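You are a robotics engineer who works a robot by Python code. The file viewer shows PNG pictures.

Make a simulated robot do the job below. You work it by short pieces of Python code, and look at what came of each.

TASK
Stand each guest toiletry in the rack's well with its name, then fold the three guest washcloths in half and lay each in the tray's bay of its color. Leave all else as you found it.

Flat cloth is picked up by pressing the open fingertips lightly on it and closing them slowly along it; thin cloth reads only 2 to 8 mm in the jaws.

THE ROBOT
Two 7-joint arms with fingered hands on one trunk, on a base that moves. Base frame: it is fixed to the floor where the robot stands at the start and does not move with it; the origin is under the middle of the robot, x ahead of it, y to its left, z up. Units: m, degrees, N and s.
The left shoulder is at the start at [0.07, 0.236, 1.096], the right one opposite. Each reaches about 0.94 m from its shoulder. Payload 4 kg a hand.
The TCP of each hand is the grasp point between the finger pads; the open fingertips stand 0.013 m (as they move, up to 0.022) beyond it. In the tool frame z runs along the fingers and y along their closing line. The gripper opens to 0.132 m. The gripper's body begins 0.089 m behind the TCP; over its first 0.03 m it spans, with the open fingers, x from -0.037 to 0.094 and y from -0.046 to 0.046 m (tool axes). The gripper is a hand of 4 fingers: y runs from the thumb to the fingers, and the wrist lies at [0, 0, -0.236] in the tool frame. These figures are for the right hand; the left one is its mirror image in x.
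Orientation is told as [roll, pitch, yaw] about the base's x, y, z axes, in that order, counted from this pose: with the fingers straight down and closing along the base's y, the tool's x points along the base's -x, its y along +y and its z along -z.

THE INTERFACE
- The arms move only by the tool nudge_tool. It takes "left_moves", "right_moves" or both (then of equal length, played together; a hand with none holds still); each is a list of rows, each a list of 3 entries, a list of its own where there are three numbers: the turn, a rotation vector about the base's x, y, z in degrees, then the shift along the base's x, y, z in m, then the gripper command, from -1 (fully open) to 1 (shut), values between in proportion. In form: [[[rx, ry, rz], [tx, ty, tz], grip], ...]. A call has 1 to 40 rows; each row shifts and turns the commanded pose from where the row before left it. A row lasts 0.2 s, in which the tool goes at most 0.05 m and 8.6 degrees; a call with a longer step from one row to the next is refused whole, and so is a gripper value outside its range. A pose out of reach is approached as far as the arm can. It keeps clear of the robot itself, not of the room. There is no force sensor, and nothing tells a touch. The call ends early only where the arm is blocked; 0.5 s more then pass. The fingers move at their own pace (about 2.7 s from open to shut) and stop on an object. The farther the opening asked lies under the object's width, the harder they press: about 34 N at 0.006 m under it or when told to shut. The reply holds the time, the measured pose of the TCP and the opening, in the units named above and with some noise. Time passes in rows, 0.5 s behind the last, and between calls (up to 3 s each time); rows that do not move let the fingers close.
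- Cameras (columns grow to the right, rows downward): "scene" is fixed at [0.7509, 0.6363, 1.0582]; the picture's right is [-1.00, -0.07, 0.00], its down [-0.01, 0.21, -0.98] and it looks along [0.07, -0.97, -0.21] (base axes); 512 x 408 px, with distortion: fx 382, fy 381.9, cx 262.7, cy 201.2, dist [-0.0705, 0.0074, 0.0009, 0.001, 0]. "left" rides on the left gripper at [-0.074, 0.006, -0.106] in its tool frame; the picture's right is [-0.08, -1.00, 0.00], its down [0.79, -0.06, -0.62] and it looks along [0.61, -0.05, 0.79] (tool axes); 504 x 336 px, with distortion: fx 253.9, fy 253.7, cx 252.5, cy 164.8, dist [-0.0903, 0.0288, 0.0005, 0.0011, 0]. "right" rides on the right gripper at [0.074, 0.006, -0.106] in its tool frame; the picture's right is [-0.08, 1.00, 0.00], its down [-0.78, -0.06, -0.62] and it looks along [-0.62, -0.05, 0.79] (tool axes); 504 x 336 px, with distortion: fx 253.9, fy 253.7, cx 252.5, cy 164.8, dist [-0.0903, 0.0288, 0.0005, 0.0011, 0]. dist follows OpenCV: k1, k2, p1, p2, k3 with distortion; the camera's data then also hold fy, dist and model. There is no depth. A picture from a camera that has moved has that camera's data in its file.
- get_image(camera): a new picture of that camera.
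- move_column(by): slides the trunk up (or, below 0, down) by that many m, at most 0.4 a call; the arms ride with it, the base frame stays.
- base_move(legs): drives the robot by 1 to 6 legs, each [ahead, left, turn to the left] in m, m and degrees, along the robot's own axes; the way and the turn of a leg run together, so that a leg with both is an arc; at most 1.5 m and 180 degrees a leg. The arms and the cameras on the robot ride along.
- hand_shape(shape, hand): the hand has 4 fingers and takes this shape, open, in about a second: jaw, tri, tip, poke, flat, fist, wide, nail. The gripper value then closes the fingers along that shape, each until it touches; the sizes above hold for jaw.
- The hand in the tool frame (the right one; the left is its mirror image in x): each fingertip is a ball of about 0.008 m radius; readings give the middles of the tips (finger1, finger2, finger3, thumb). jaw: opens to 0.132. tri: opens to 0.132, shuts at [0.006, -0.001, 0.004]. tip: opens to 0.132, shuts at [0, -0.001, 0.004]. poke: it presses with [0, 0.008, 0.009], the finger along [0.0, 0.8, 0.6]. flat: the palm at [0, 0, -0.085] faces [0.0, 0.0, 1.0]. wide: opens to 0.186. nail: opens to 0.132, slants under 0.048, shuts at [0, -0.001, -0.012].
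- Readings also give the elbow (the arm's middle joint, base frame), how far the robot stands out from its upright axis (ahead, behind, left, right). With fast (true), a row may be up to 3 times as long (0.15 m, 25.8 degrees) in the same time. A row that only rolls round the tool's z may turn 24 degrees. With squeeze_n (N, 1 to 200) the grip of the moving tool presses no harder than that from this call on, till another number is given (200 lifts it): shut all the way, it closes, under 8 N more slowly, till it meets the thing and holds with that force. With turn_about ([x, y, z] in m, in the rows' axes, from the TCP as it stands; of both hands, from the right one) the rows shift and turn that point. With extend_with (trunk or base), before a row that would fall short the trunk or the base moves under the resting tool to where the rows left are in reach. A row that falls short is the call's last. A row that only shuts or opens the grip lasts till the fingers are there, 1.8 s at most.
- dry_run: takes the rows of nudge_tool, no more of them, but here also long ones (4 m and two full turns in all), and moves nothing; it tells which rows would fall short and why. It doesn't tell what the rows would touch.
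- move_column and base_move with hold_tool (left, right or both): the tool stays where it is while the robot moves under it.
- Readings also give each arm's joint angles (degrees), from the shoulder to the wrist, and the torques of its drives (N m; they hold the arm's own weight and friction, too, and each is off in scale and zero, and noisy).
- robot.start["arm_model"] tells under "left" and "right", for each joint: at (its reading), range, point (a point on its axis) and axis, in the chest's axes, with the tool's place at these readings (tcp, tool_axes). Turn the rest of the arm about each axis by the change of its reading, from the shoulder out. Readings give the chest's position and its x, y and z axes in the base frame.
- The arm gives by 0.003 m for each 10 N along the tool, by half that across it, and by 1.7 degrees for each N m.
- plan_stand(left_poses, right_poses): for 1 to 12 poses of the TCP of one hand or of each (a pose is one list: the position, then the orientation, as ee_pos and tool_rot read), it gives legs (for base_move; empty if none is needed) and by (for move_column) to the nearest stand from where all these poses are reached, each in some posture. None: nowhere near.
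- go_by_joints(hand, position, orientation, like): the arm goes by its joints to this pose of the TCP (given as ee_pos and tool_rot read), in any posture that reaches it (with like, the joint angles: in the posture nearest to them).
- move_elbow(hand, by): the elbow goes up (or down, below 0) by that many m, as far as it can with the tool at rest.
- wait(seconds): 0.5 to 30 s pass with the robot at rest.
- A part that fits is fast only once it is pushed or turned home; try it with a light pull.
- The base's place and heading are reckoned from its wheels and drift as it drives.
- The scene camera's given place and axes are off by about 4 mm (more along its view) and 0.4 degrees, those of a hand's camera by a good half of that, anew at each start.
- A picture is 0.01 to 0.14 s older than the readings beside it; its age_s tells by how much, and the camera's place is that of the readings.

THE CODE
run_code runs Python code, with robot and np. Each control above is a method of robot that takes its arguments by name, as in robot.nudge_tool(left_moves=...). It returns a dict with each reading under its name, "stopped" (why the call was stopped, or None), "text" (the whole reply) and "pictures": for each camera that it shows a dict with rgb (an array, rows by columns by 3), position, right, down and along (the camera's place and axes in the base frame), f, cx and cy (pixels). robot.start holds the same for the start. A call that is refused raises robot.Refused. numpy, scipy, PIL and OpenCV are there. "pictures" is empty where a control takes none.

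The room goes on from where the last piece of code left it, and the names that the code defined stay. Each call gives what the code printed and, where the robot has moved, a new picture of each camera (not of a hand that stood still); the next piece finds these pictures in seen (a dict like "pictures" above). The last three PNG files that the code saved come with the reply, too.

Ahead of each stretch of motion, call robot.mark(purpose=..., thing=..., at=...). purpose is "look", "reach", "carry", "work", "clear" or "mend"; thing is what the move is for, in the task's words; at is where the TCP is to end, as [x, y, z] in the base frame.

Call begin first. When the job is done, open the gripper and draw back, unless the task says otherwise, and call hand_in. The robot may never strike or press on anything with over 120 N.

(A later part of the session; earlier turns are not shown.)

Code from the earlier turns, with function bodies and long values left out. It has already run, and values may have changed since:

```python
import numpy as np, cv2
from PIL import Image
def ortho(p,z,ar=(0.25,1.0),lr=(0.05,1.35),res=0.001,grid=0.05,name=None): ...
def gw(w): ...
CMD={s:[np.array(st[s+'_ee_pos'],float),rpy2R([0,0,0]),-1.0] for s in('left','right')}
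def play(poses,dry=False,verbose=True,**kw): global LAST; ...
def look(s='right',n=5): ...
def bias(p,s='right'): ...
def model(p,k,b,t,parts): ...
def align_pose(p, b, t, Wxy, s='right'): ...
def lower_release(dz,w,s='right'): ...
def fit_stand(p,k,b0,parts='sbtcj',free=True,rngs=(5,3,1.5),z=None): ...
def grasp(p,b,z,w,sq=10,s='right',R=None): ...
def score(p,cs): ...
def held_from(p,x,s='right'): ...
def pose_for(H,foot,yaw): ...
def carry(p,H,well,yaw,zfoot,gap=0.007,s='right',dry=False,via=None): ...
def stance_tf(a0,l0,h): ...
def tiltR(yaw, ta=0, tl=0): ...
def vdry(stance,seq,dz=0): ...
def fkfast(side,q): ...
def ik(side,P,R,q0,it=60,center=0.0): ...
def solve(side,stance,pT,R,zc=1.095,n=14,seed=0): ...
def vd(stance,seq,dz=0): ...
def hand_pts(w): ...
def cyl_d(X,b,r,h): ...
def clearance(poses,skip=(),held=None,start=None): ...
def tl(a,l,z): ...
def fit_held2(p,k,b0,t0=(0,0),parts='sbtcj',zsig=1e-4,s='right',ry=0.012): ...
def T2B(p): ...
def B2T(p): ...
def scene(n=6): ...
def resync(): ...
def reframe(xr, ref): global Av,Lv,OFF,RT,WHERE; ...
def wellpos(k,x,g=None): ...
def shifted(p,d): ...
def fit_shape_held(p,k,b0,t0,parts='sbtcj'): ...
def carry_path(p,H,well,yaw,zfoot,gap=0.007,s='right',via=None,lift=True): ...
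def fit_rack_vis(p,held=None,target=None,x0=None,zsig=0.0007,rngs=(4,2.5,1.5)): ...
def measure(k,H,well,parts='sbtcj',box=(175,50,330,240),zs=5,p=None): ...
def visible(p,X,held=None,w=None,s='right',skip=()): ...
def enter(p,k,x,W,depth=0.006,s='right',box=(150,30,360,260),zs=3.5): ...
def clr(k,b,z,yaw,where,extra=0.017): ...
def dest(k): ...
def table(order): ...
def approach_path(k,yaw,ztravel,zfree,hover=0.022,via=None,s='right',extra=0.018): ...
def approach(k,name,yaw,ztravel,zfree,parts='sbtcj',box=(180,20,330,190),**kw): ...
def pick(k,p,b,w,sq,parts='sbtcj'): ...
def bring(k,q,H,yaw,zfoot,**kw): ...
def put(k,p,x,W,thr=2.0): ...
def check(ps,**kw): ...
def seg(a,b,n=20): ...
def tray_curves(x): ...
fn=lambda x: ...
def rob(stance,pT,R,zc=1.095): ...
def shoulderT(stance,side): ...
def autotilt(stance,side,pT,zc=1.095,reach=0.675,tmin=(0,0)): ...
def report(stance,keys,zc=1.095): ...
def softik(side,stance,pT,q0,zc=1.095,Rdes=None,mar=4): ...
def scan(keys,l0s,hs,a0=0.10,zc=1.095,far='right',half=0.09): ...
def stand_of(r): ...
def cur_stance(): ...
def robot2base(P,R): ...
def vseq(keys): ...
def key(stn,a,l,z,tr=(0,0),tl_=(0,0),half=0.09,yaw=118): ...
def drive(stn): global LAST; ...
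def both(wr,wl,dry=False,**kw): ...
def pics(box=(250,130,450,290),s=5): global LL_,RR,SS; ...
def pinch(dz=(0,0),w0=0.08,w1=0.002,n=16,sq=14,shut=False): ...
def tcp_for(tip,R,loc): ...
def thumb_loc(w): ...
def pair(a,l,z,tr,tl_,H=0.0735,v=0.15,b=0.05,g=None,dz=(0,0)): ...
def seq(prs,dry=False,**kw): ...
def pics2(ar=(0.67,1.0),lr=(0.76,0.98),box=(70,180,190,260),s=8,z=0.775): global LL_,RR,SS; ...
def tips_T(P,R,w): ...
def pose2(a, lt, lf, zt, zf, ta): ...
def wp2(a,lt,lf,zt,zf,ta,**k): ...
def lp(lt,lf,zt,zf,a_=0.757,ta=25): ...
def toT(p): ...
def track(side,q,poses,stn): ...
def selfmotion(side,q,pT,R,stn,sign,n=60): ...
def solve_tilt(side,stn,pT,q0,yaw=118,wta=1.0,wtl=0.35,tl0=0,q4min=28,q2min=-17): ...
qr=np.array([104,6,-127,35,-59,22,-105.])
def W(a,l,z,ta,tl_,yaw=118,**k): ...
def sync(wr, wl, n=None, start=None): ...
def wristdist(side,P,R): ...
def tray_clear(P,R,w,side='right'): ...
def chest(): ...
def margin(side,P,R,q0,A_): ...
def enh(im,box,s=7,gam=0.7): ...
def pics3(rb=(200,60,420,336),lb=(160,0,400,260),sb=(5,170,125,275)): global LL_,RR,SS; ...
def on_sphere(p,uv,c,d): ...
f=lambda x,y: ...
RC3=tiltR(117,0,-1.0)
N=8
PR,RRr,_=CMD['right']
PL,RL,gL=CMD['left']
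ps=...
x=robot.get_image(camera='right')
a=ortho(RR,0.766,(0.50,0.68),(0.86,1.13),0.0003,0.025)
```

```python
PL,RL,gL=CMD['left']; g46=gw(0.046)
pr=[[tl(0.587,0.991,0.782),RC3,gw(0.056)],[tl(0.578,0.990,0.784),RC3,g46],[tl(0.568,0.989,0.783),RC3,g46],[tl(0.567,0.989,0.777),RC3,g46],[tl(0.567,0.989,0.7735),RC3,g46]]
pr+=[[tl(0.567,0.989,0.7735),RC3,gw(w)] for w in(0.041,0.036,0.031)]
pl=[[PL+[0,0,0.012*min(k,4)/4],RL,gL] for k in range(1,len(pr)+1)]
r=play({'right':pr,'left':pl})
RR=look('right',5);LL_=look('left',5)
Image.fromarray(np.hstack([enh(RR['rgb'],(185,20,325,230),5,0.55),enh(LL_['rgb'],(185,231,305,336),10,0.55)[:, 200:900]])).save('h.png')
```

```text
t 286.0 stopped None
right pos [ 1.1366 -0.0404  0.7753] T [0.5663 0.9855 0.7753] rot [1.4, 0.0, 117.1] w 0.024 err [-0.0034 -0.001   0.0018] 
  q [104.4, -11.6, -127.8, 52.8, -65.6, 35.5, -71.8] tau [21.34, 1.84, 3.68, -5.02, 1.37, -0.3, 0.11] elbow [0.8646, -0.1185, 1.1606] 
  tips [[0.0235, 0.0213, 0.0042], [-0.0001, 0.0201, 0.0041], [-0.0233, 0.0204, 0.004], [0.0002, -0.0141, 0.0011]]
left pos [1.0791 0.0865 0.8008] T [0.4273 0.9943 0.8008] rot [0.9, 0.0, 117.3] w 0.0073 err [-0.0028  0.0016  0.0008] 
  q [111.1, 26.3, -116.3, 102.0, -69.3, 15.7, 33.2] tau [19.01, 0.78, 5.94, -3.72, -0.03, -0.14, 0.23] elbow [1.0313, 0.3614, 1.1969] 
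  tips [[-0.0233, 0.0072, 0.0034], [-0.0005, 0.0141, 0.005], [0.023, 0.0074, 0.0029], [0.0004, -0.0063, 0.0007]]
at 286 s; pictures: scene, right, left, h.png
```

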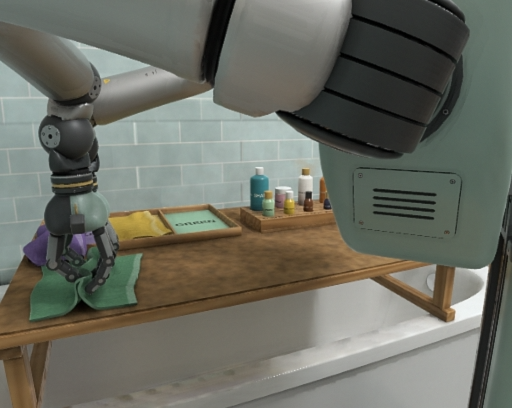

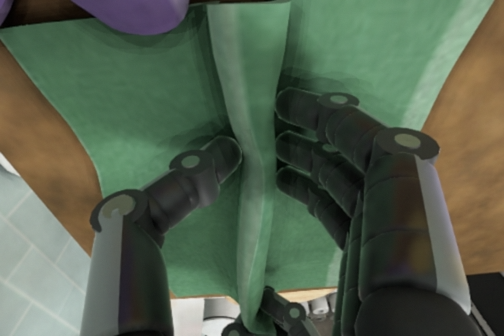

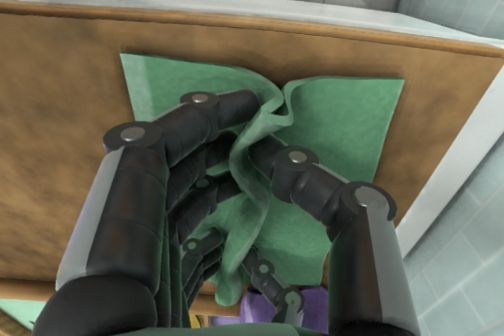

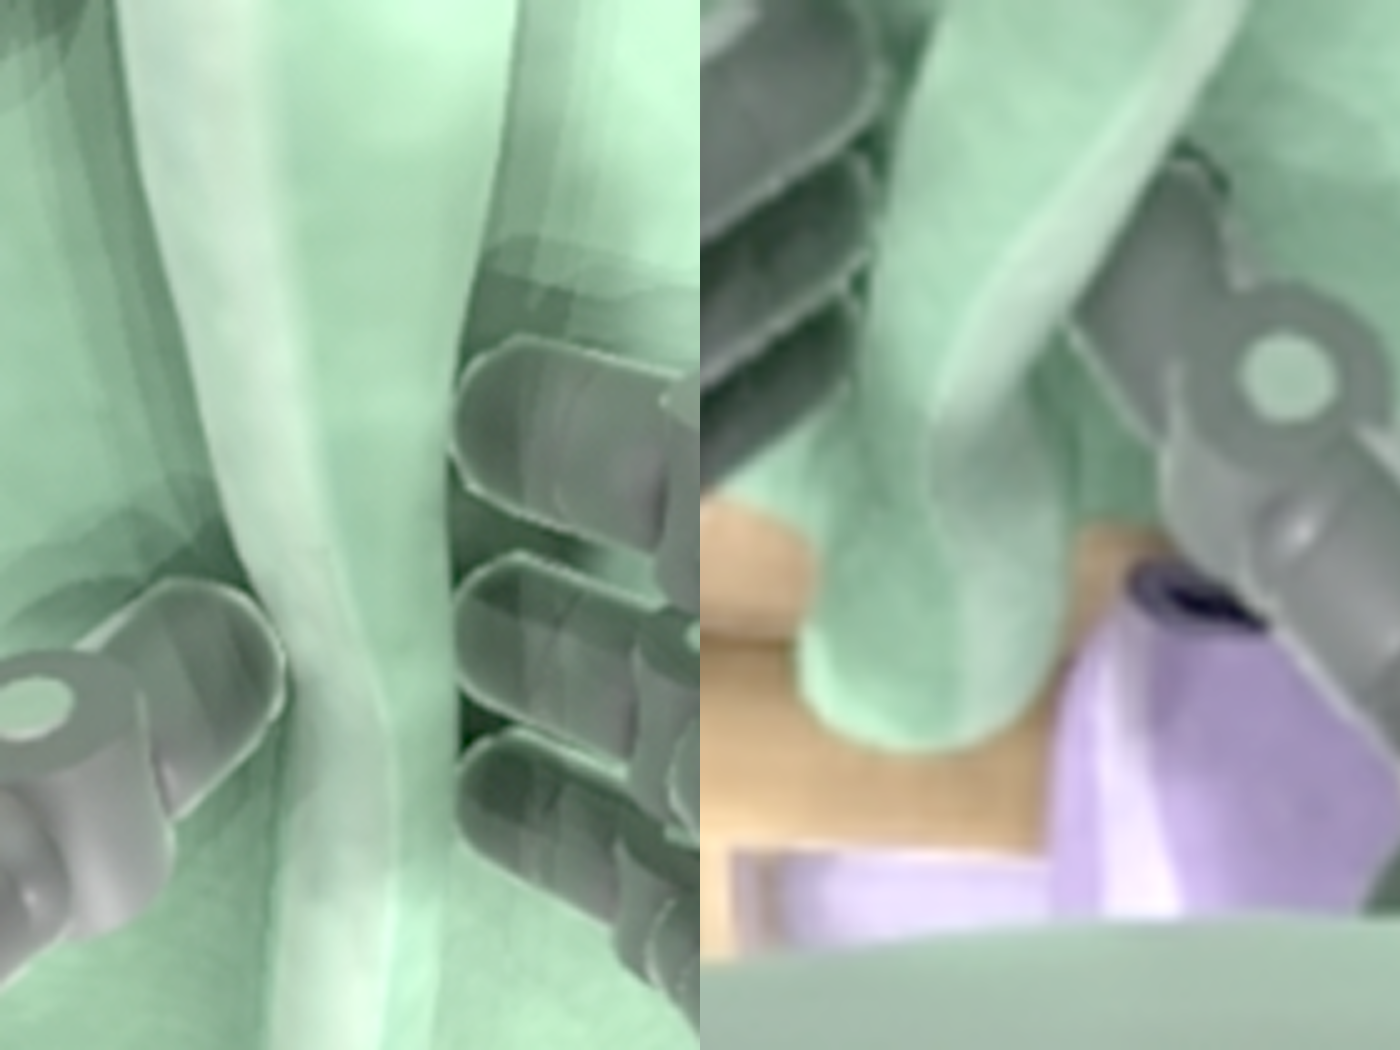

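```python
robot.mark(purpose='work',thing='green washcloth',at=[float(x) for x in tl(0.567,0.96,0.905)])
pr=[[CMD['right'][0],RC3,gw(w)] for w in(0.02,0.014,0.008,0.002)]
r=play({'right':pr,'left':[list(CMD['left'])]*4},verbose=False); print(r['right_grip_width'],r['right_fingertips'])
wr=[W(0.565,0.985,0.81,0,0,117,v=0.04,b=0.01),W(0.565,0.96,0.90,0,1,118,v=0.08)]
wl=[W(0.429,0.991,0.812,0,0,117,v=0.04,b=0.01),W(0.428,0.96,0.90,0,0,118,v=0.08)]
r=play(sync(wr,wl))
pics((0,160,200,340),5)
```

```text
0.013 [[0.023, 0.0112, 0.0026], [0.0005, 0.0146, 0.0035], [-0.0233, 0.0106, 0.0033], [0.0001, -0.0064, -0.0003]]
t 290.7 stopped None
right pos [ 1.1134 -0.0514  0.8984] T [0.5651 0.9599 0.8984] rot [-0.5, 0.0, 118.1] w 0.004 err [-0.0001 -0.0002 -0.0016] 
  q [118.3, -3.1, -120.2, 65.9, -71.9, 38.1, -72.1] tau [21.99, 4.55, 4.2, -5.06, 0.05, -0.13, 0.11] elbow [0.8302, -0.1563, 1.2451] 
  tips [[0.0235, 0.0053, 0.0029], [-0.0001, 0.0143, 0.006], [-0.0218, 0.006, 0.0035], [-0.0002, -0.0056, 0.0008]]
left pos [1.0473 0.071  0.9019] T [0.426  0.9589 0.9019] rot [0.4, 0.0, 117.7] w 0.0072 err [-0.0019  0.0012  0.0019] 
  q [125.3, 23.2, -115.5, 106.4, -70.7, 28.0, 40.3] tau [17.38, 1.12, 5.85, -4.37, -0.21, -0.19, 0.35] elbow [0.9988, 0.3535, 1.2759] 
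  tips [[-0.0233, 0.0072, 0.0034], [-0.0005, 0.0141, 0.005], [0.0234, 0.0069, 0.0033], [0.0004, -0.0063, 0.0007]]
right [0.5669 0.9591 0.8986]
left [0.428  0.9608 0.9002]
at 292 s; pictures: scene, right, left, s.png, r.png, l.png
```

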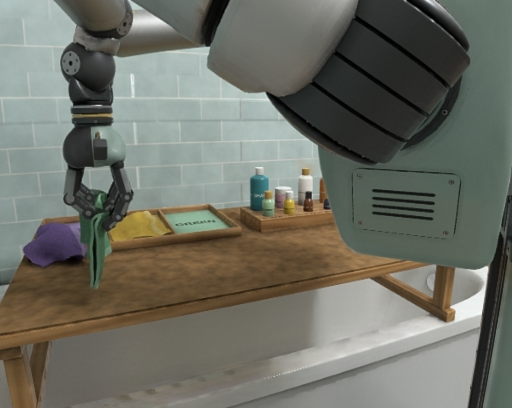

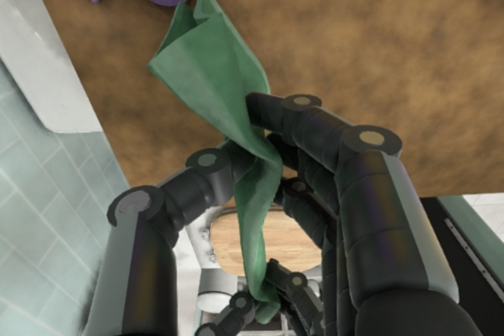

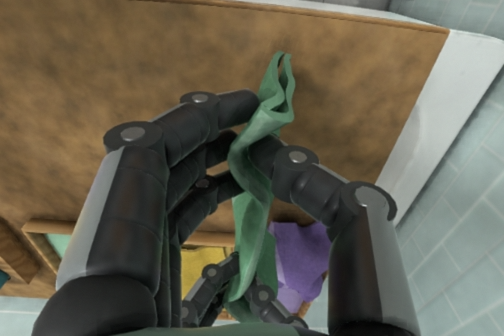

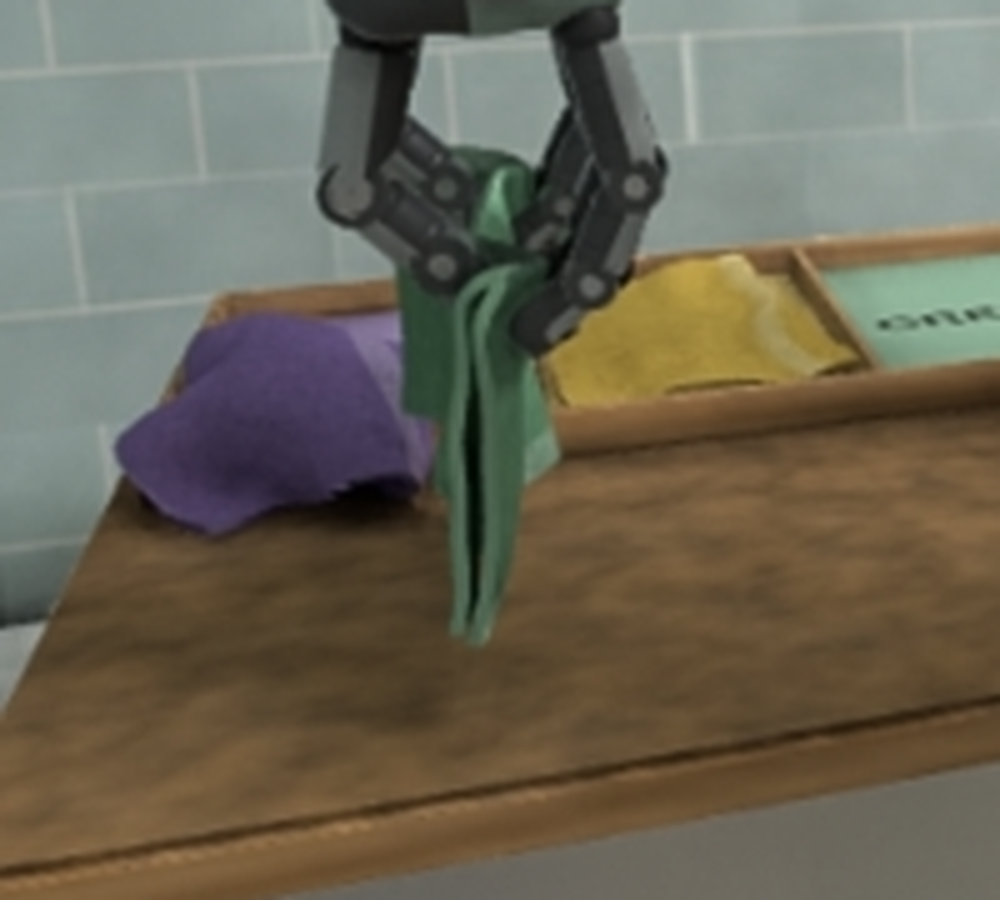

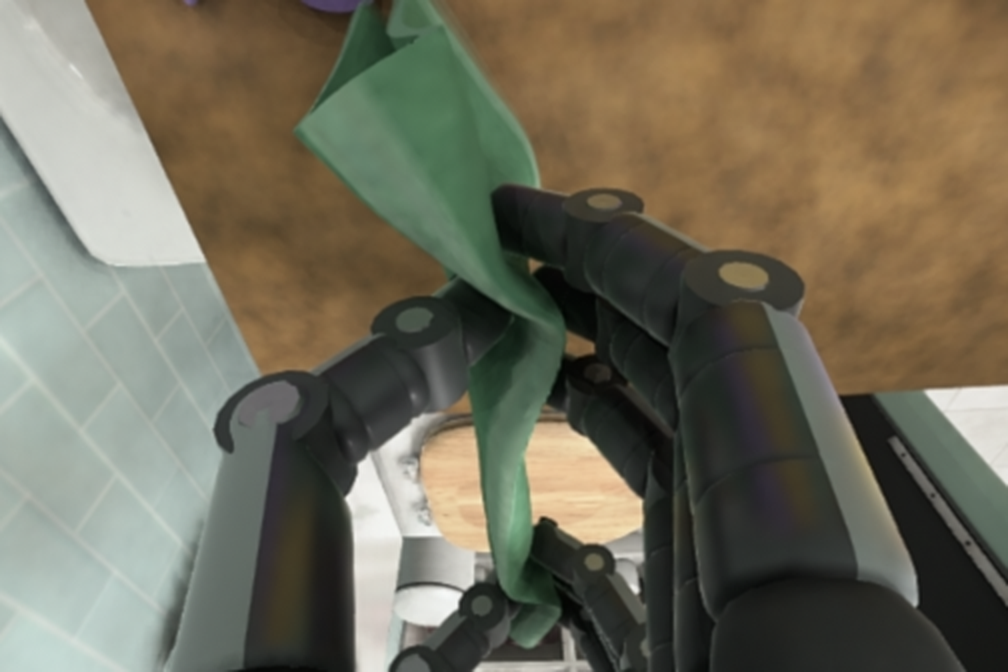

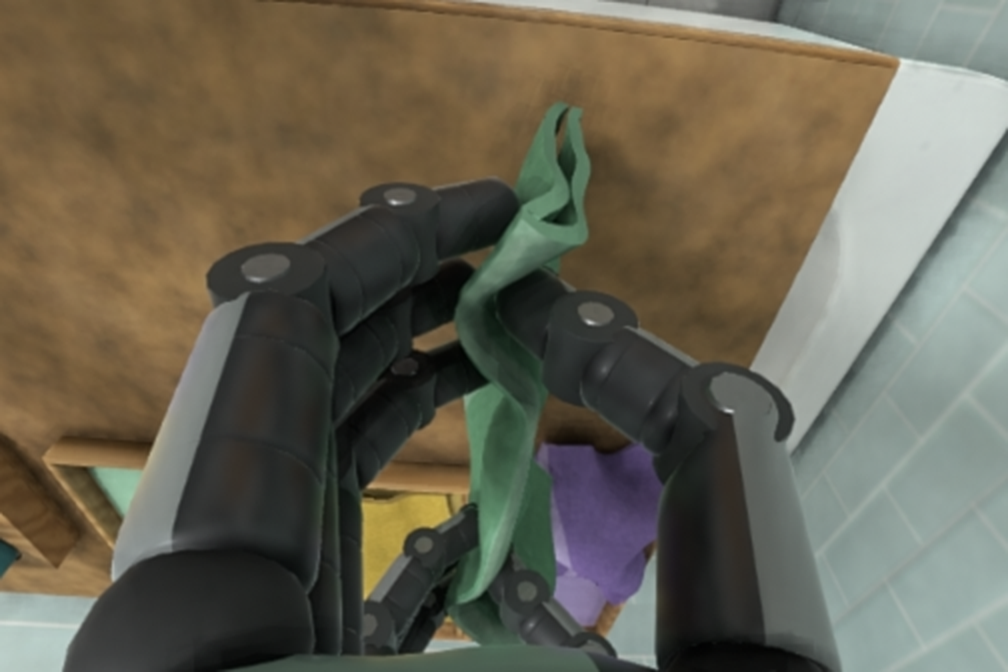

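```python
H=0.0685;AC=0.8095
for st,cands in (((0.108,0.561,40.5),[((5,10),(22,-15),(3,4),(28,-18)),((5,10),(25,-12),(3,4),(30,-25))]),
                 ((0.11,0.48,36),[((6,18),(16,-8),(4,10),(18,-15)),((6,18),(18,-5),(4,10),(22,-10))]),
                 ((0.11,0.43,36),[((8,25),(16,0),(6,15),(18,-8)),((8,25),(18,0),(6,15),(22,-3))])):
    for a1,b1,a2,b2 in cands:
        ks=[key(st,0.6,0.85,0.91,(2,6),(6,0),half=H),key(st,0.74,0.80,0.91,a1,(b1[0]-4,b1[1]+3),half=H),key(st,AC,0.785,0.875,a1,b1,half=H),key(st,AC,0.72,0.825,a2,((b1[0]+b2[0])/2,(b1[1]+b2[1])/2),half=H),key(st,AC,0.673,0.797,a2,b2,half=H),key(st,AC,0.655,0.81,a2,b2,half=H)]
        print(st,a1,b1,a2,b2,vseq(ks)[:330])
```

```text
(0.108, 0.561, 40.5) (5, 10) (22, -15) (3, 4) (28, -18) every row is in reach
(0.108, 0.561, 40.5) (5, 10) (25, -12) (3, 4) (30, -25) every row is in reach
(0.11, 0.48, 36) (6, 18) (16, -8) (4, 10) (18, -15) every row is in reach
(0.11, 0.48, 36) (6, 18) (18, -5) (4, 10) (22, -10) every row is in reach
(0.11, 0.43, 36) (8, 25) (16, 0) (6, 15) (18, -8) every row is in reach
(0.11, 0.43, 36) (8, 25) (18, 0) (6, 15) (22, -3) every row is in reach
at 292 s; pictures: scene
```

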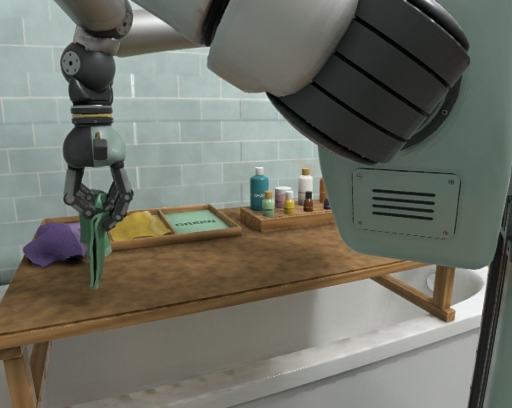

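```python
robot.mark(purpose='carry',thing='green washcloth',at=[float(x) for x in tl(0.878,0.675,0.797)])
KR=[W(0.70,0.84,0.92,5,5,v=0.16,b=0.07),W(0.84,0.79,0.925,11,9,v=0.14,b=0.025),W(0.870,0.787,0.885,12,10,v=0.08,b=0.012),W(0.876,0.735,0.835,8,7,v=0.06,b=0.02),W(0.878,0.675,0.797,4,4,v=0.06)]
KL=[W(0.565,0.84,0.912,7,-4,v=0.16,b=0.07),W(0.706,0.795,0.908,18,-12,v=0.14,b=0.025),W(0.735,0.795,0.868,22,-14,v=0.08,b=0.012),W(0.740,0.735,0.826,25,-16,v=0.06,b=0.02),W(0.741,0.675,0.797,28,-18,v=0.06)]
ps=sync(KR,KL); n=len(ps['right']); print(n,[round(float(np.linalg.norm(a[0]-b[0])),3) for a,b in zip(ps['right'],ps['left'])])
print(clearance(ps['right']),tray_clear(KR[-1]['p'],KR[-1]['R'],0.004),tray_clear(KL[-1]['p'],KL[-1]['R'],0.004,'left'))
C,A=chest(); A_=A.T
for w in KR: print(margin('right',w['p'],w['R'],qr,A_))
r=play(ps,dry=True)
```

```text
28 [0.137, 0.137, 0.136, 0.136, 0.136, 0.135, 0.135, 0.135, 0.135, 0.135, 0.135, 0.135, 0.135, 0.136, 0.136, 0.136, 0.136, 0.136, 0.136, 0.136, 0.136, 0.136, 0.136, 0.137, 0.137, 0.137, 0.137, 0.137]
{} (0.0132, 0.0246) (0.0086, 0.019)
(array([ 126.,   20., -128.,   84.,  -65.,   30.,  -79.]), 0.0)
(array([ 121.,   29., -128.,   68.,  -67.,   25., -100.]), 0.0)
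(array([ 115.,   29., -127.,   64.,  -64.,   22., -103.]), 0.0)
(array([ 111.,   34., -128.,   64.,  -65.,   22., -108.]), 0.0)
(array([ 108.,   39., -128.,   63.,  -67.,   22., -114.]), 0.0)
28 rows: every row is in reach
left fingertips at the last pose, as now bent (base frame): [[0.926, -0.325, 0.786], [0.931, -0.346, 0.797], [0.948, -0.36, 0.807], [0.949, -0.336, 0.795]]
right fingertips at the last pose, as now bent (base frame): [[1.015, -0.484, 0.795], [0.997, -0.468, 0.79], [0.993, -0.444, 0.791], [1.014, -0.458, 0.796]]
at 292 s; pictures: scene
```

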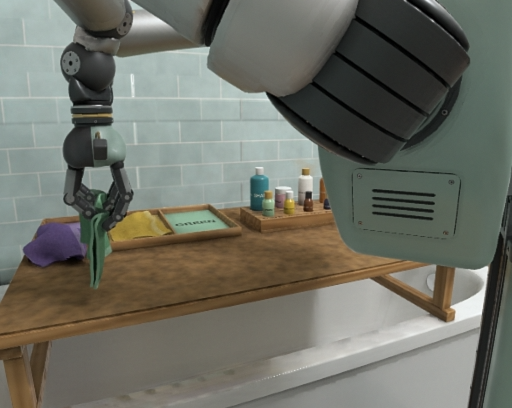

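```python
KR[-1]=W(0.878,0.682,0.799,4,4,v=0.06); KL[-1]=W(0.741,0.682,0.799,28,-17.5,v=0.06)
r=play(sync(KR,KL))
pics2((0.66,1.0),(0.60,0.82),(130,170,260,260),8)
```

```text
t 298.9 stopped None
right pos [ 1.0169 -0.4567  0.7995] T [0.8777 0.6844 0.7995] rot [-3.9, 3.8, 118.1] w 0.0039 err [0.002  0.0014 0.0005] 
  q [109.2, 37.5, -128.6, 63.7, -66.8, 23.2, -112.7] tau [23.09, -1.81, 5.19, -4.28, 0.28, -0.2, 0.08] elbow [0.7088, -0.3663, 1.1726] 
  tips [[0.0226, 0.004, 0.0036], [-0.0001, 0.0143, 0.006], [-0.0238, 0.0046, 0.0035], [-0.0002, -0.0056, 0.0008]]
left pos [ 0.9503 -0.3339  0.7992] T [0.738  0.6832 0.7992] rot [17.8, 26.6, 122.1] w 0.0054 err [-0.0003  0.0032  0.0002] 
  q [98.3, -17.7, -109.9, 61.0, -42.0, 10.6, 47.6] tau [20.02, 2.42, 5.29, -2.89, 1.0, -0.15, 0.21] elbow [0.9453, 0.1089, 1.1301] 
  tips [[-0.0233, 0.0072, 0.0034], [0.0003, 0.015, 0.0063], [0.0241, 0.0083, 0.004], [-0.0002, -0.0048, 0.0008]]
right [0.8791 0.6833 0.8   ]
left [0.7402 0.6832 0.7976]
at 299 s; pictures: scene, right, left, o.png, s.png, h.png
```

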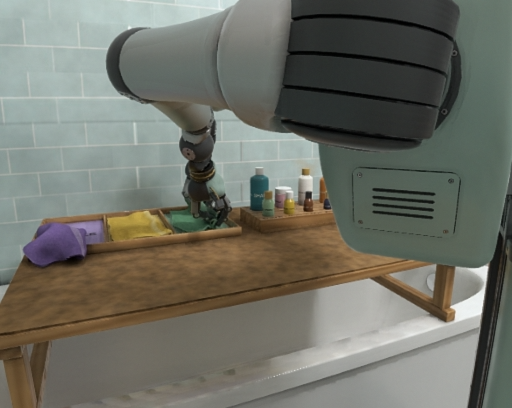

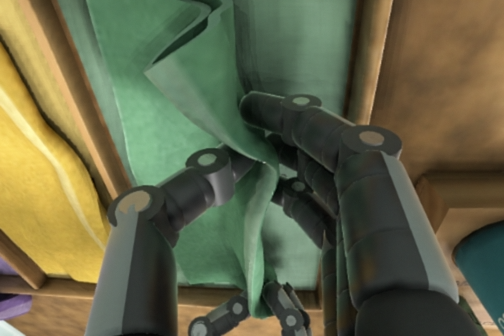

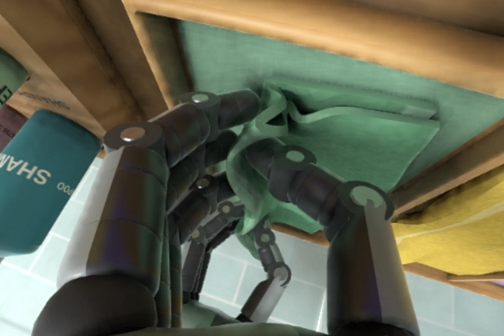

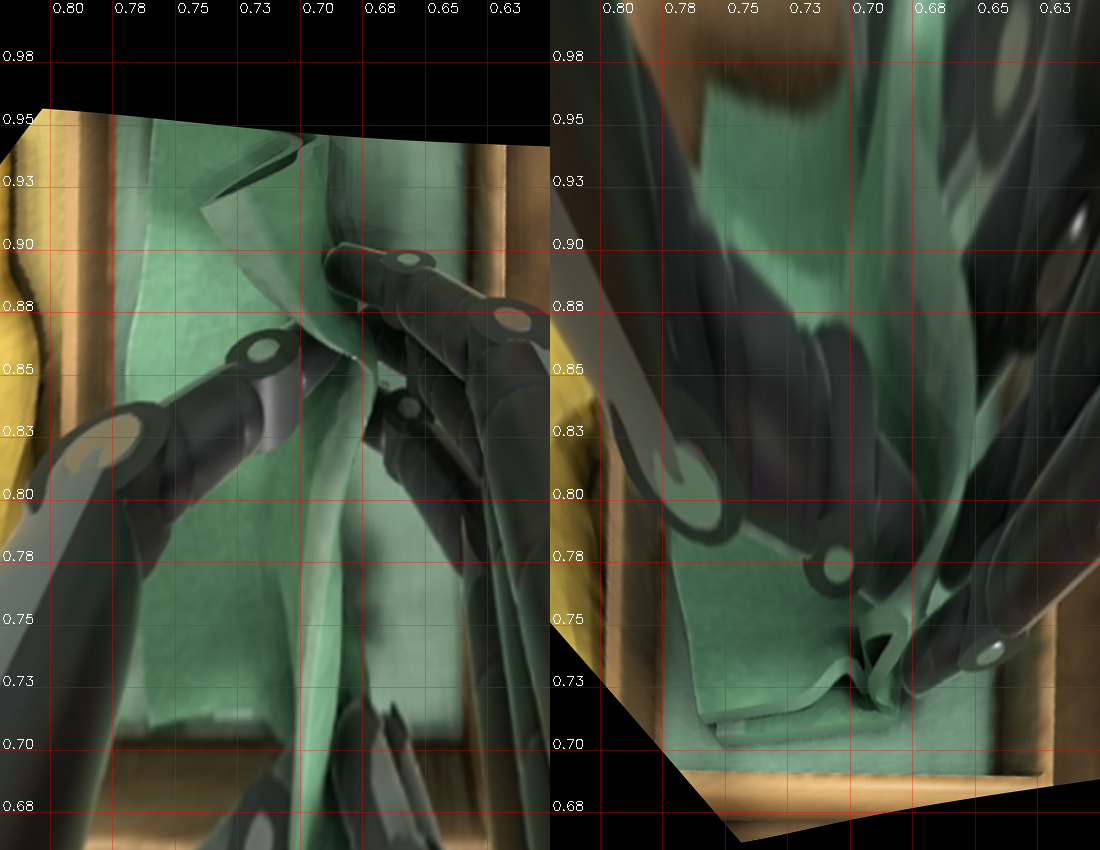

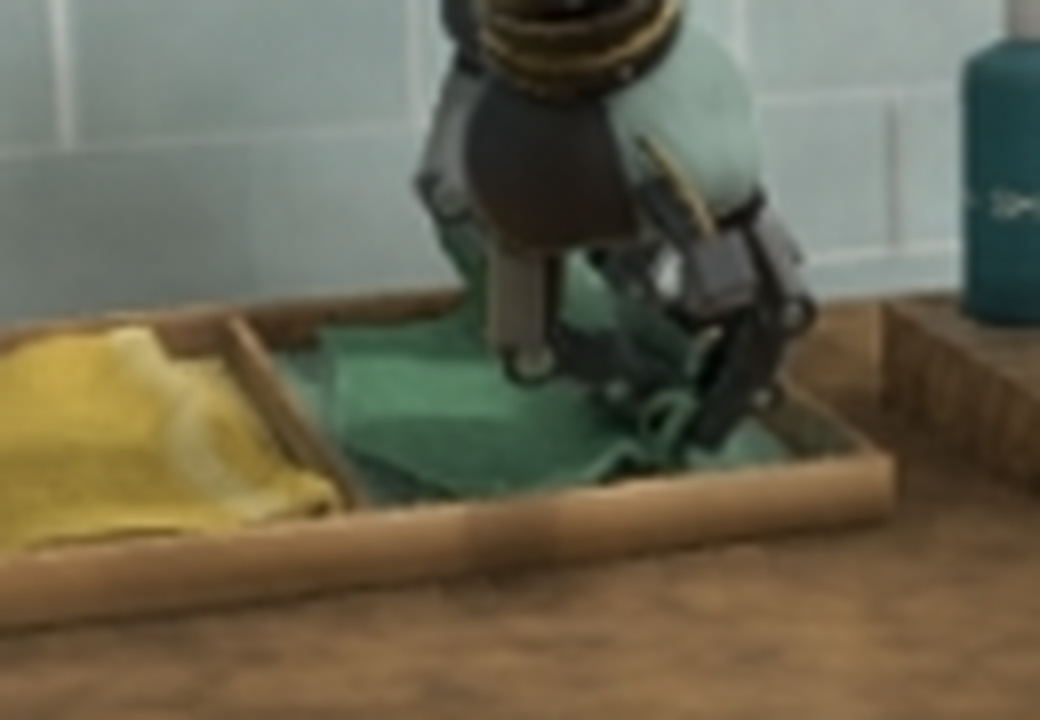

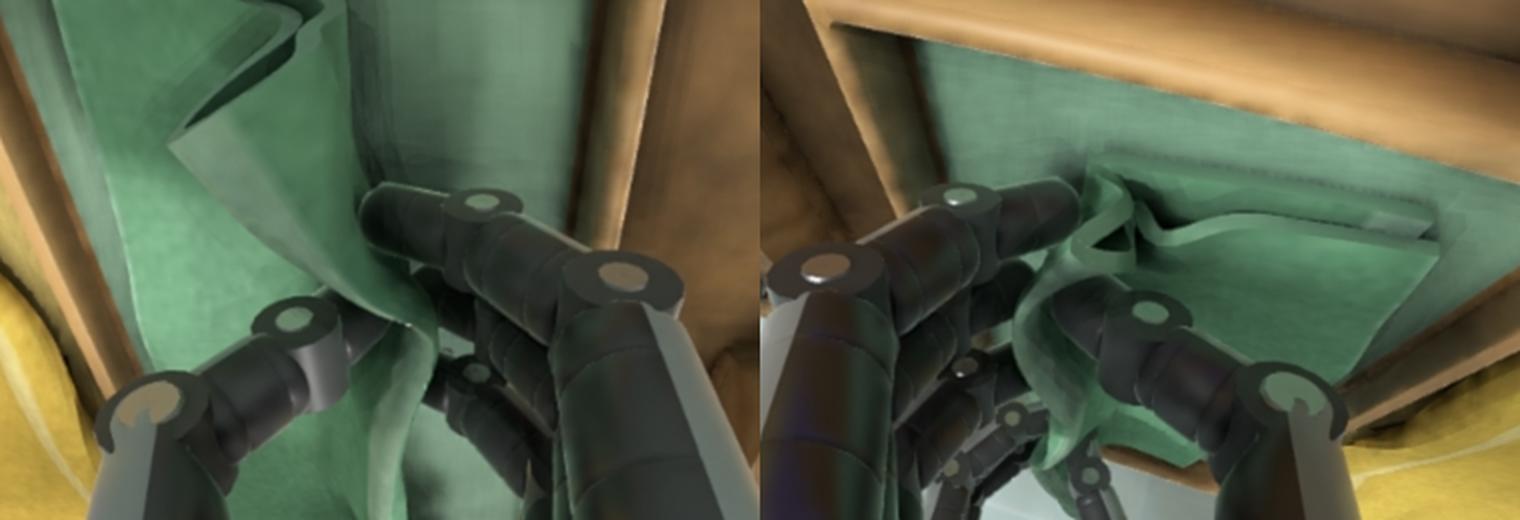

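```python
robot.mark(purpose='clear',thing='green washcloth',at=[float(x) for x in tl(0.878,0.645,0.805)])
ps={'right':[],'left':[]}
for k in range(1,8):
    t=k/7; w=0.004+0.032*min(1,k/4)
    lt=0.688-0.016*max(0,(k-2)/5)      # thumb centre
    l_=lt-(w/2+0.006+0.004*min(1,k/4))
    ps['right'].append([tl(0.878,l_,0.799+0.004*t),tiltR(118,4,4-9*t),gw(w)])
    ps['left'].append([tl(0.741,l_+0.001,0.799+0.007*t),tiltR(118,28,-17.5-4*t),gw(w)])
print(B2T(ps['right'][-1][0]),clearance(ps['right']),[ (tray_clear(p[0],p[1],(1-p[2])*0.066),tray_clear(q[0],q[1],(1-q[2])*0.066,'left')) for p,q in zip(ps['right'],ps['left'])])
r=play(ps,dry=True)
if 'every row is in reach' in r['text']:
    r=play(ps); pics2((0.66,1.0),(0.60,0.82),(130,170,260,260),8)
```

```text
[0.878 0.644 0.803] {} [((0.0158, 0.0227), (0.0128, 0.0206)), ((0.0166, 0.0154), (0.0151, 0.0135)), ((0.0176, 0.0053), (0.0149, 0.0044)), ((0.0187, 0.0017), (0.0145, 0.0029)), ((0.0197, 0.0029), (0.0152, 0.0041)), ((0.0197, 0.004), (0.016, 0.0054)), ((0.0197, 0.0052), (0.0168, 0.0067))]
7 rows: every row is in reach
left fingertips at the last pose, as now bent (base frame): [[0.9, -0.339, 0.796], [0.904, -0.361, 0.806], [0.921, -0.374, 0.816], [0.921, -0.35, 0.804]]
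right fingertips at the last pose, as now bent (base frame): [[0.989, -0.498, 0.802], [0.969, -0.483, 0.799], [0.966, -0.458, 0.798], [0.987, -0.473, 0.802]]
t 300.9 stopped None
right pos [ 0.9836 -0.4772  0.8023] T [0.8802 0.6454 0.8023] rot [5.1, 3.9, 118.3] w 0.0353 err [ 0.0022 -0.0013 -0.0007] 
  q [110.3, 34.4, -133.1, 61.4, -72.9, 23.4, -115.5] tau [22.38, -2.03, 4.4, -4.03, -0.09, -0.19, 0.09] elbow [0.725, -0.3538, 1.1773] 
  tips [[0.0236, 0.026, 0.0042], [0.0005, 0.0255, 0.0056], [-0.023, 0.0264, 0.0049], [0.0002, -0.0282, 0.0039]]
left pos [ 0.9165 -0.3511  0.8065] T [0.7373 0.6453 0.8065] rot [21.3, 26.2, 123.1] w 0.0362 err [-0.0014  0.0034  0.0005] 
  q [97.4, -19.8, -107.6, 60.2, -41.8, 10.6, 48.9] tau [19.96, 2.98, 5.66, -3.88, 1.01, -0.24, 0.24] elbow [0.9369, 0.1013, 1.1258] 
  tips [[-0.023, 0.0255, 0.0052], [0.0, 0.026, 0.0054], [0.0227, 0.0257, 0.0048], [0.0001, -0.0269, 0.0039]]
right [0.8801 0.645  0.8039]
left [0.7413 0.6452 0.8056]
at 301 s; pictures: scene, right, left, o.png, s.png, h.png
```

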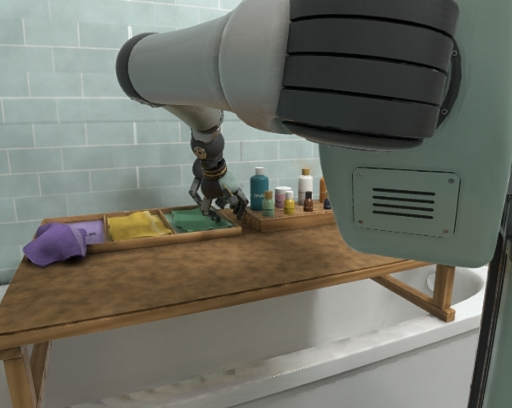

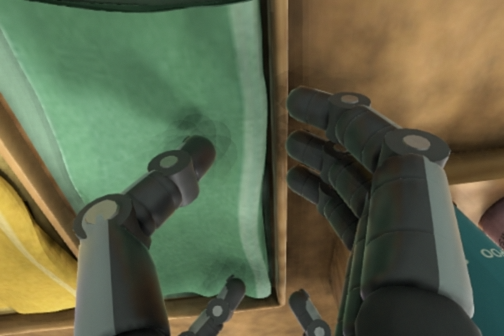

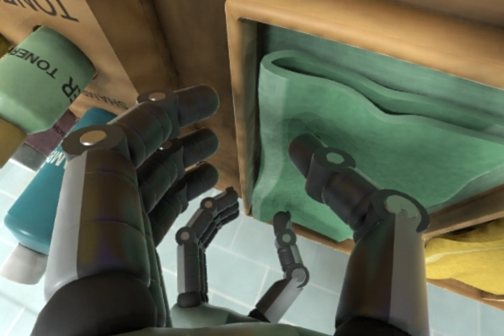

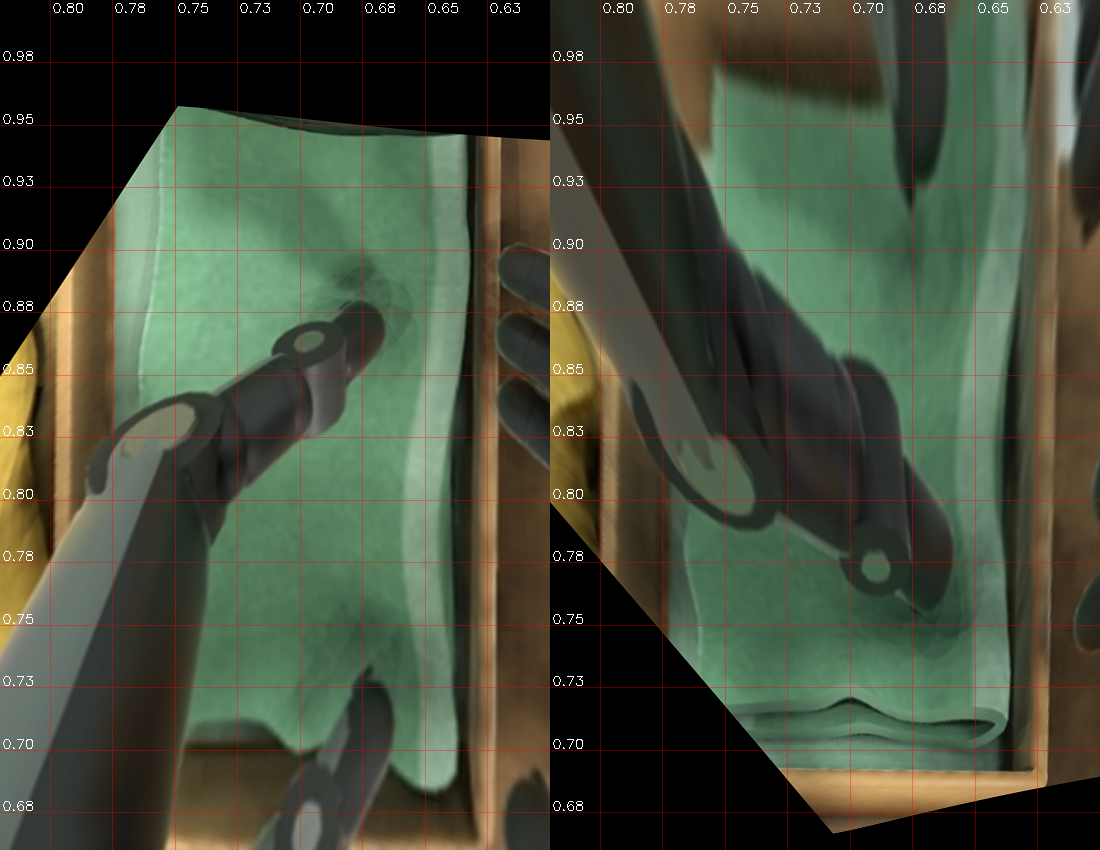

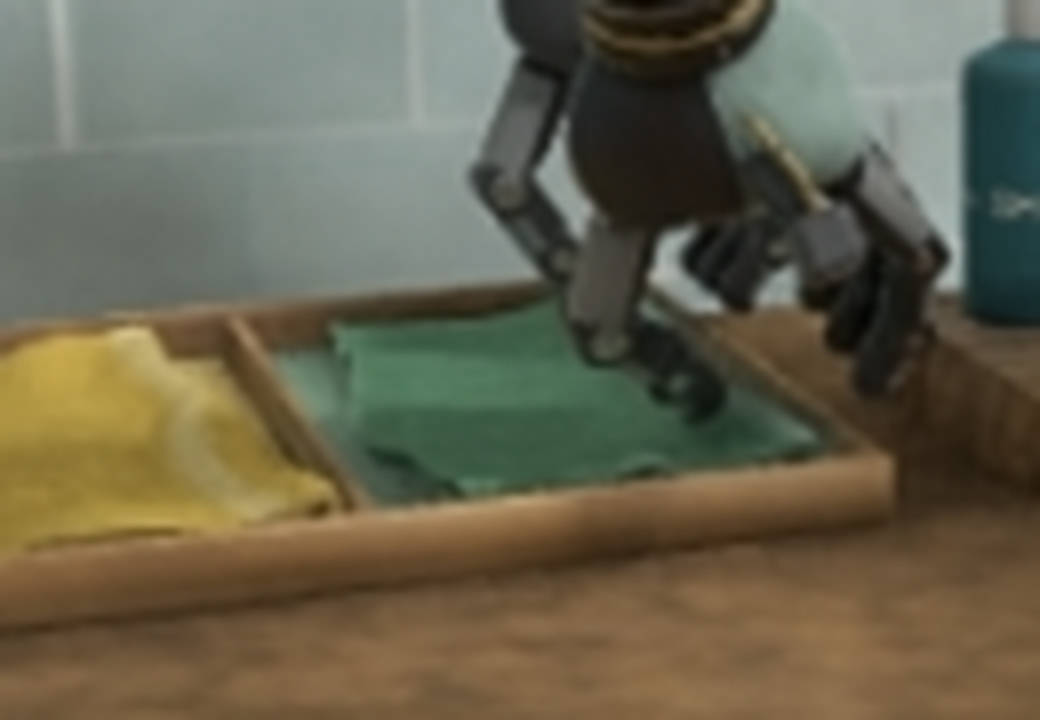

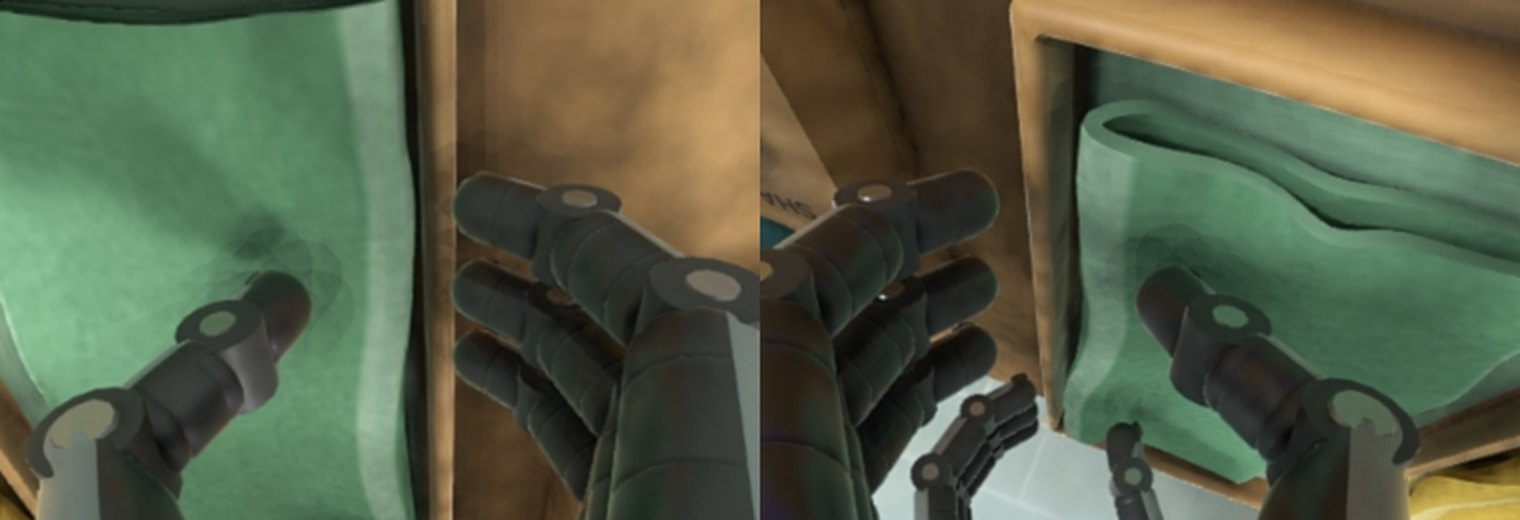

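```python
robot.mark(purpose='mend',thing='purple washcloth',at=[float(x) for x in tl(0.70,1.03,0.80)])
g6=gw(0.06)
wr=[W(0.872,0.66,0.865,4,-2,v=0.1,b=0.025),W(0.80,0.73,0.92,3,2,v=0.14,b=0.04,g=g6),W(0.72,0.78,0.93,0,2,v=0.12,g=g6)]
wl=[W(0.732,0.668,0.868,24,-16,v=0.1,b=0.025),W(0.655,0.87,0.91,14,-4,v=0.2,b=0.06,g=g6),W(0.665,1.02,0.905,15,5,v=0.14,g=g6)]
ps=sync(wr,wl); print([round(float(np.linalg.norm(a[0]-b[0])),3) for a,b in zip(ps['right'],ps['left'])],clearance(ps['right']))
r=play(ps,dry=True)
if 'every row is in reach' in r['text']:
    r=play(ps)
    R24=look('right',5);L24=look('left',6);S24=scene(5)
    Image.fromarray(enh(L24['rgb'],(100,0,420,220),3)).save('l.png');Image.fromarray(enh(S24['rgb'],(5,200,125,280),8)).save('s.png')
    ortho(L24,0.80,(0.58,0.90),(0.92,1.16),0.0004,0.025,'o.png')
```

```text
[0.138, 0.138, 0.139, 0.139, 0.143, 0.151, 0.162, 0.175, 0.189, 0.198, 0.205, 0.212, 0.221, 0.232, 0.243, 0.247] {}
16 rows: every row is in reach
left fingertips at the last pose, as now bent (base frame): [[1.181, -0.102, 0.892], [1.191, -0.122, 0.898], [1.201, -0.142, 0.904], [1.237, -0.096, 0.904]]
right fingertips at the last pose, as now bent (base frame): [[1.016, -0.305, 0.924], [1.005, -0.284, 0.924], [0.994, -0.264, 0.925], [1.053, -0.259, 0.927]]
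t 305.0 stopped None
right pos [ 1.0265 -0.2721  0.9316] T [0.7192 0.7795 0.9316] rot [-2.0, -0.2, 118.1] w 0.0592 err [-0.0008  0.0005  0.0016] 
  q [127.2, 26.8, -127.5, 83.4, -73.0, 34.6, -88.6] tau [20.46, -1.31, 5.49, -4.76, 0.11, 0.03, 0.04] elbow [0.724, -0.3066, 1.2761] 
  tips [[0.0232, 0.0386, 0.0054], [0.0001, 0.038, 0.0049], [-0.0232, 0.0377, 0.0047], [0.0, -0.0388, 0.0037]]
left pos [ 1.2121 -0.1093  0.904 ] T [0.6626 1.0198 0.904 ] rot [-4.8, 14.9, 117.4] w 0.0588 err [-0.0013  0.002  -0.001 ] 
  q [114.9, -2.8, -124.3, 54.6, -60.2, 30.8, 23.9] tau [23.09, 4.49, 2.98, -6.2, 0.36, -0.37, 0.33] elbow [0.9826, 0.1995, 1.2258] 
  tips [[-0.0232, 0.0382, 0.005], [0.0, 0.0368, 0.0043], [0.0225, 0.037, 0.006], [-0.0002, -0.0386, 0.0041]]
at 305 s; pictures: scene, right, left, l.png, s.png, o.png
```

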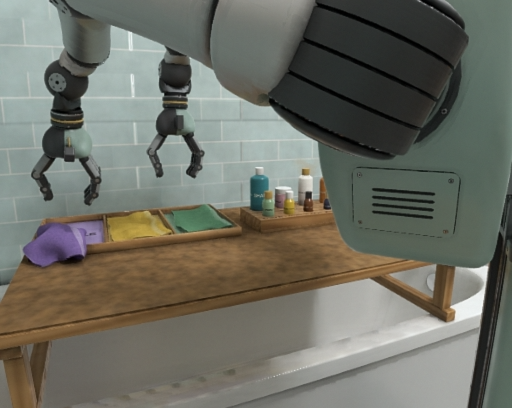

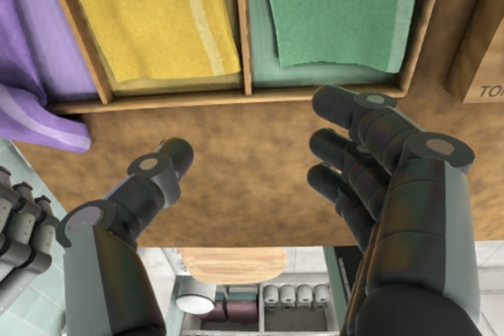

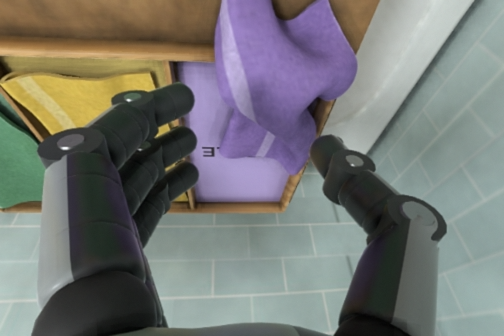

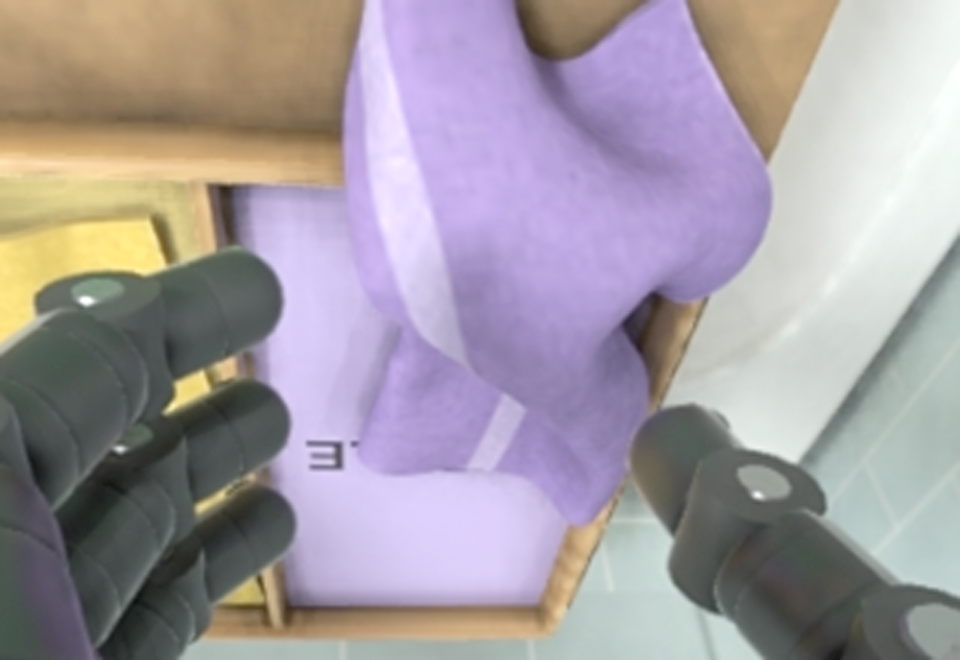

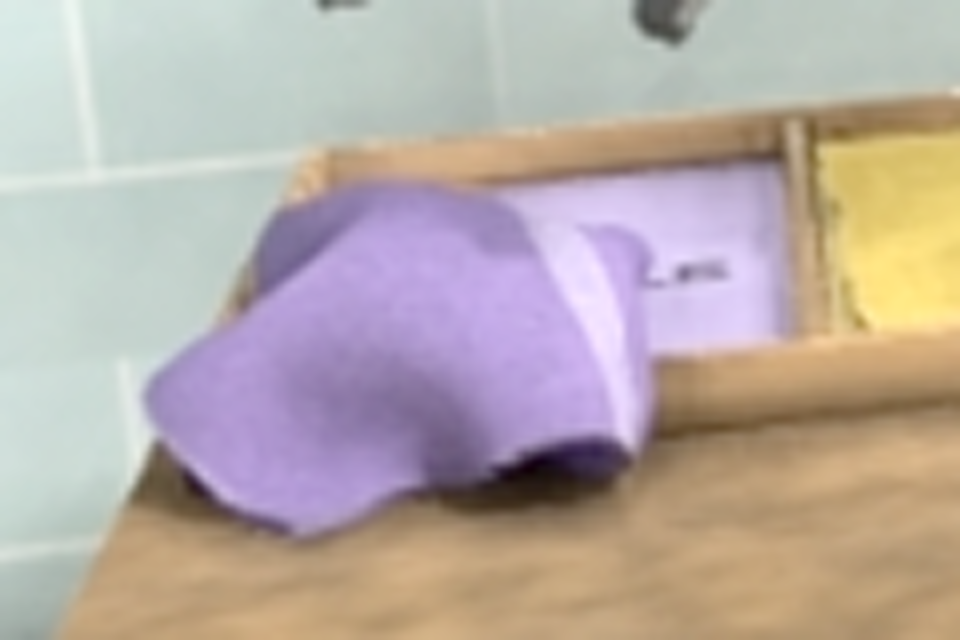

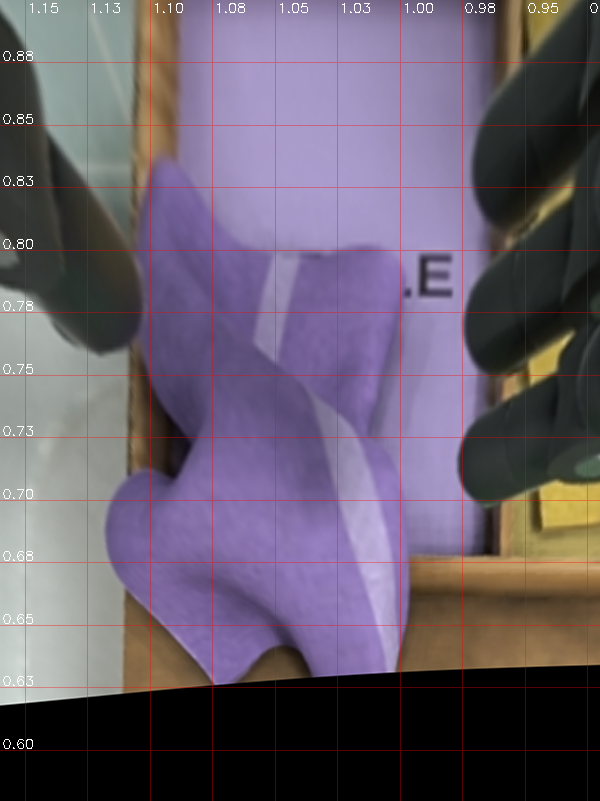

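```python
import inspect
pics3(rb=(0,0,504,336),lb=(0,0,504,336),sb=(0,150,250,330))
Image.fromarray(enh(RR['rgb'],(0,0,504,336),2)).save('r.png');Image.fromarray(enh(LL_['rgb'],(0,0,504,336),2)).save('l.png');Image.fromarray(enh(SS['rgb'],(0,150,250,330),5)).save('s.png')
```

```text
right [0.7199 0.7789 0.9326]
left [0.6646 1.02   0.9036]
at 305 s; pictures: r.png, l.png, s.png
```

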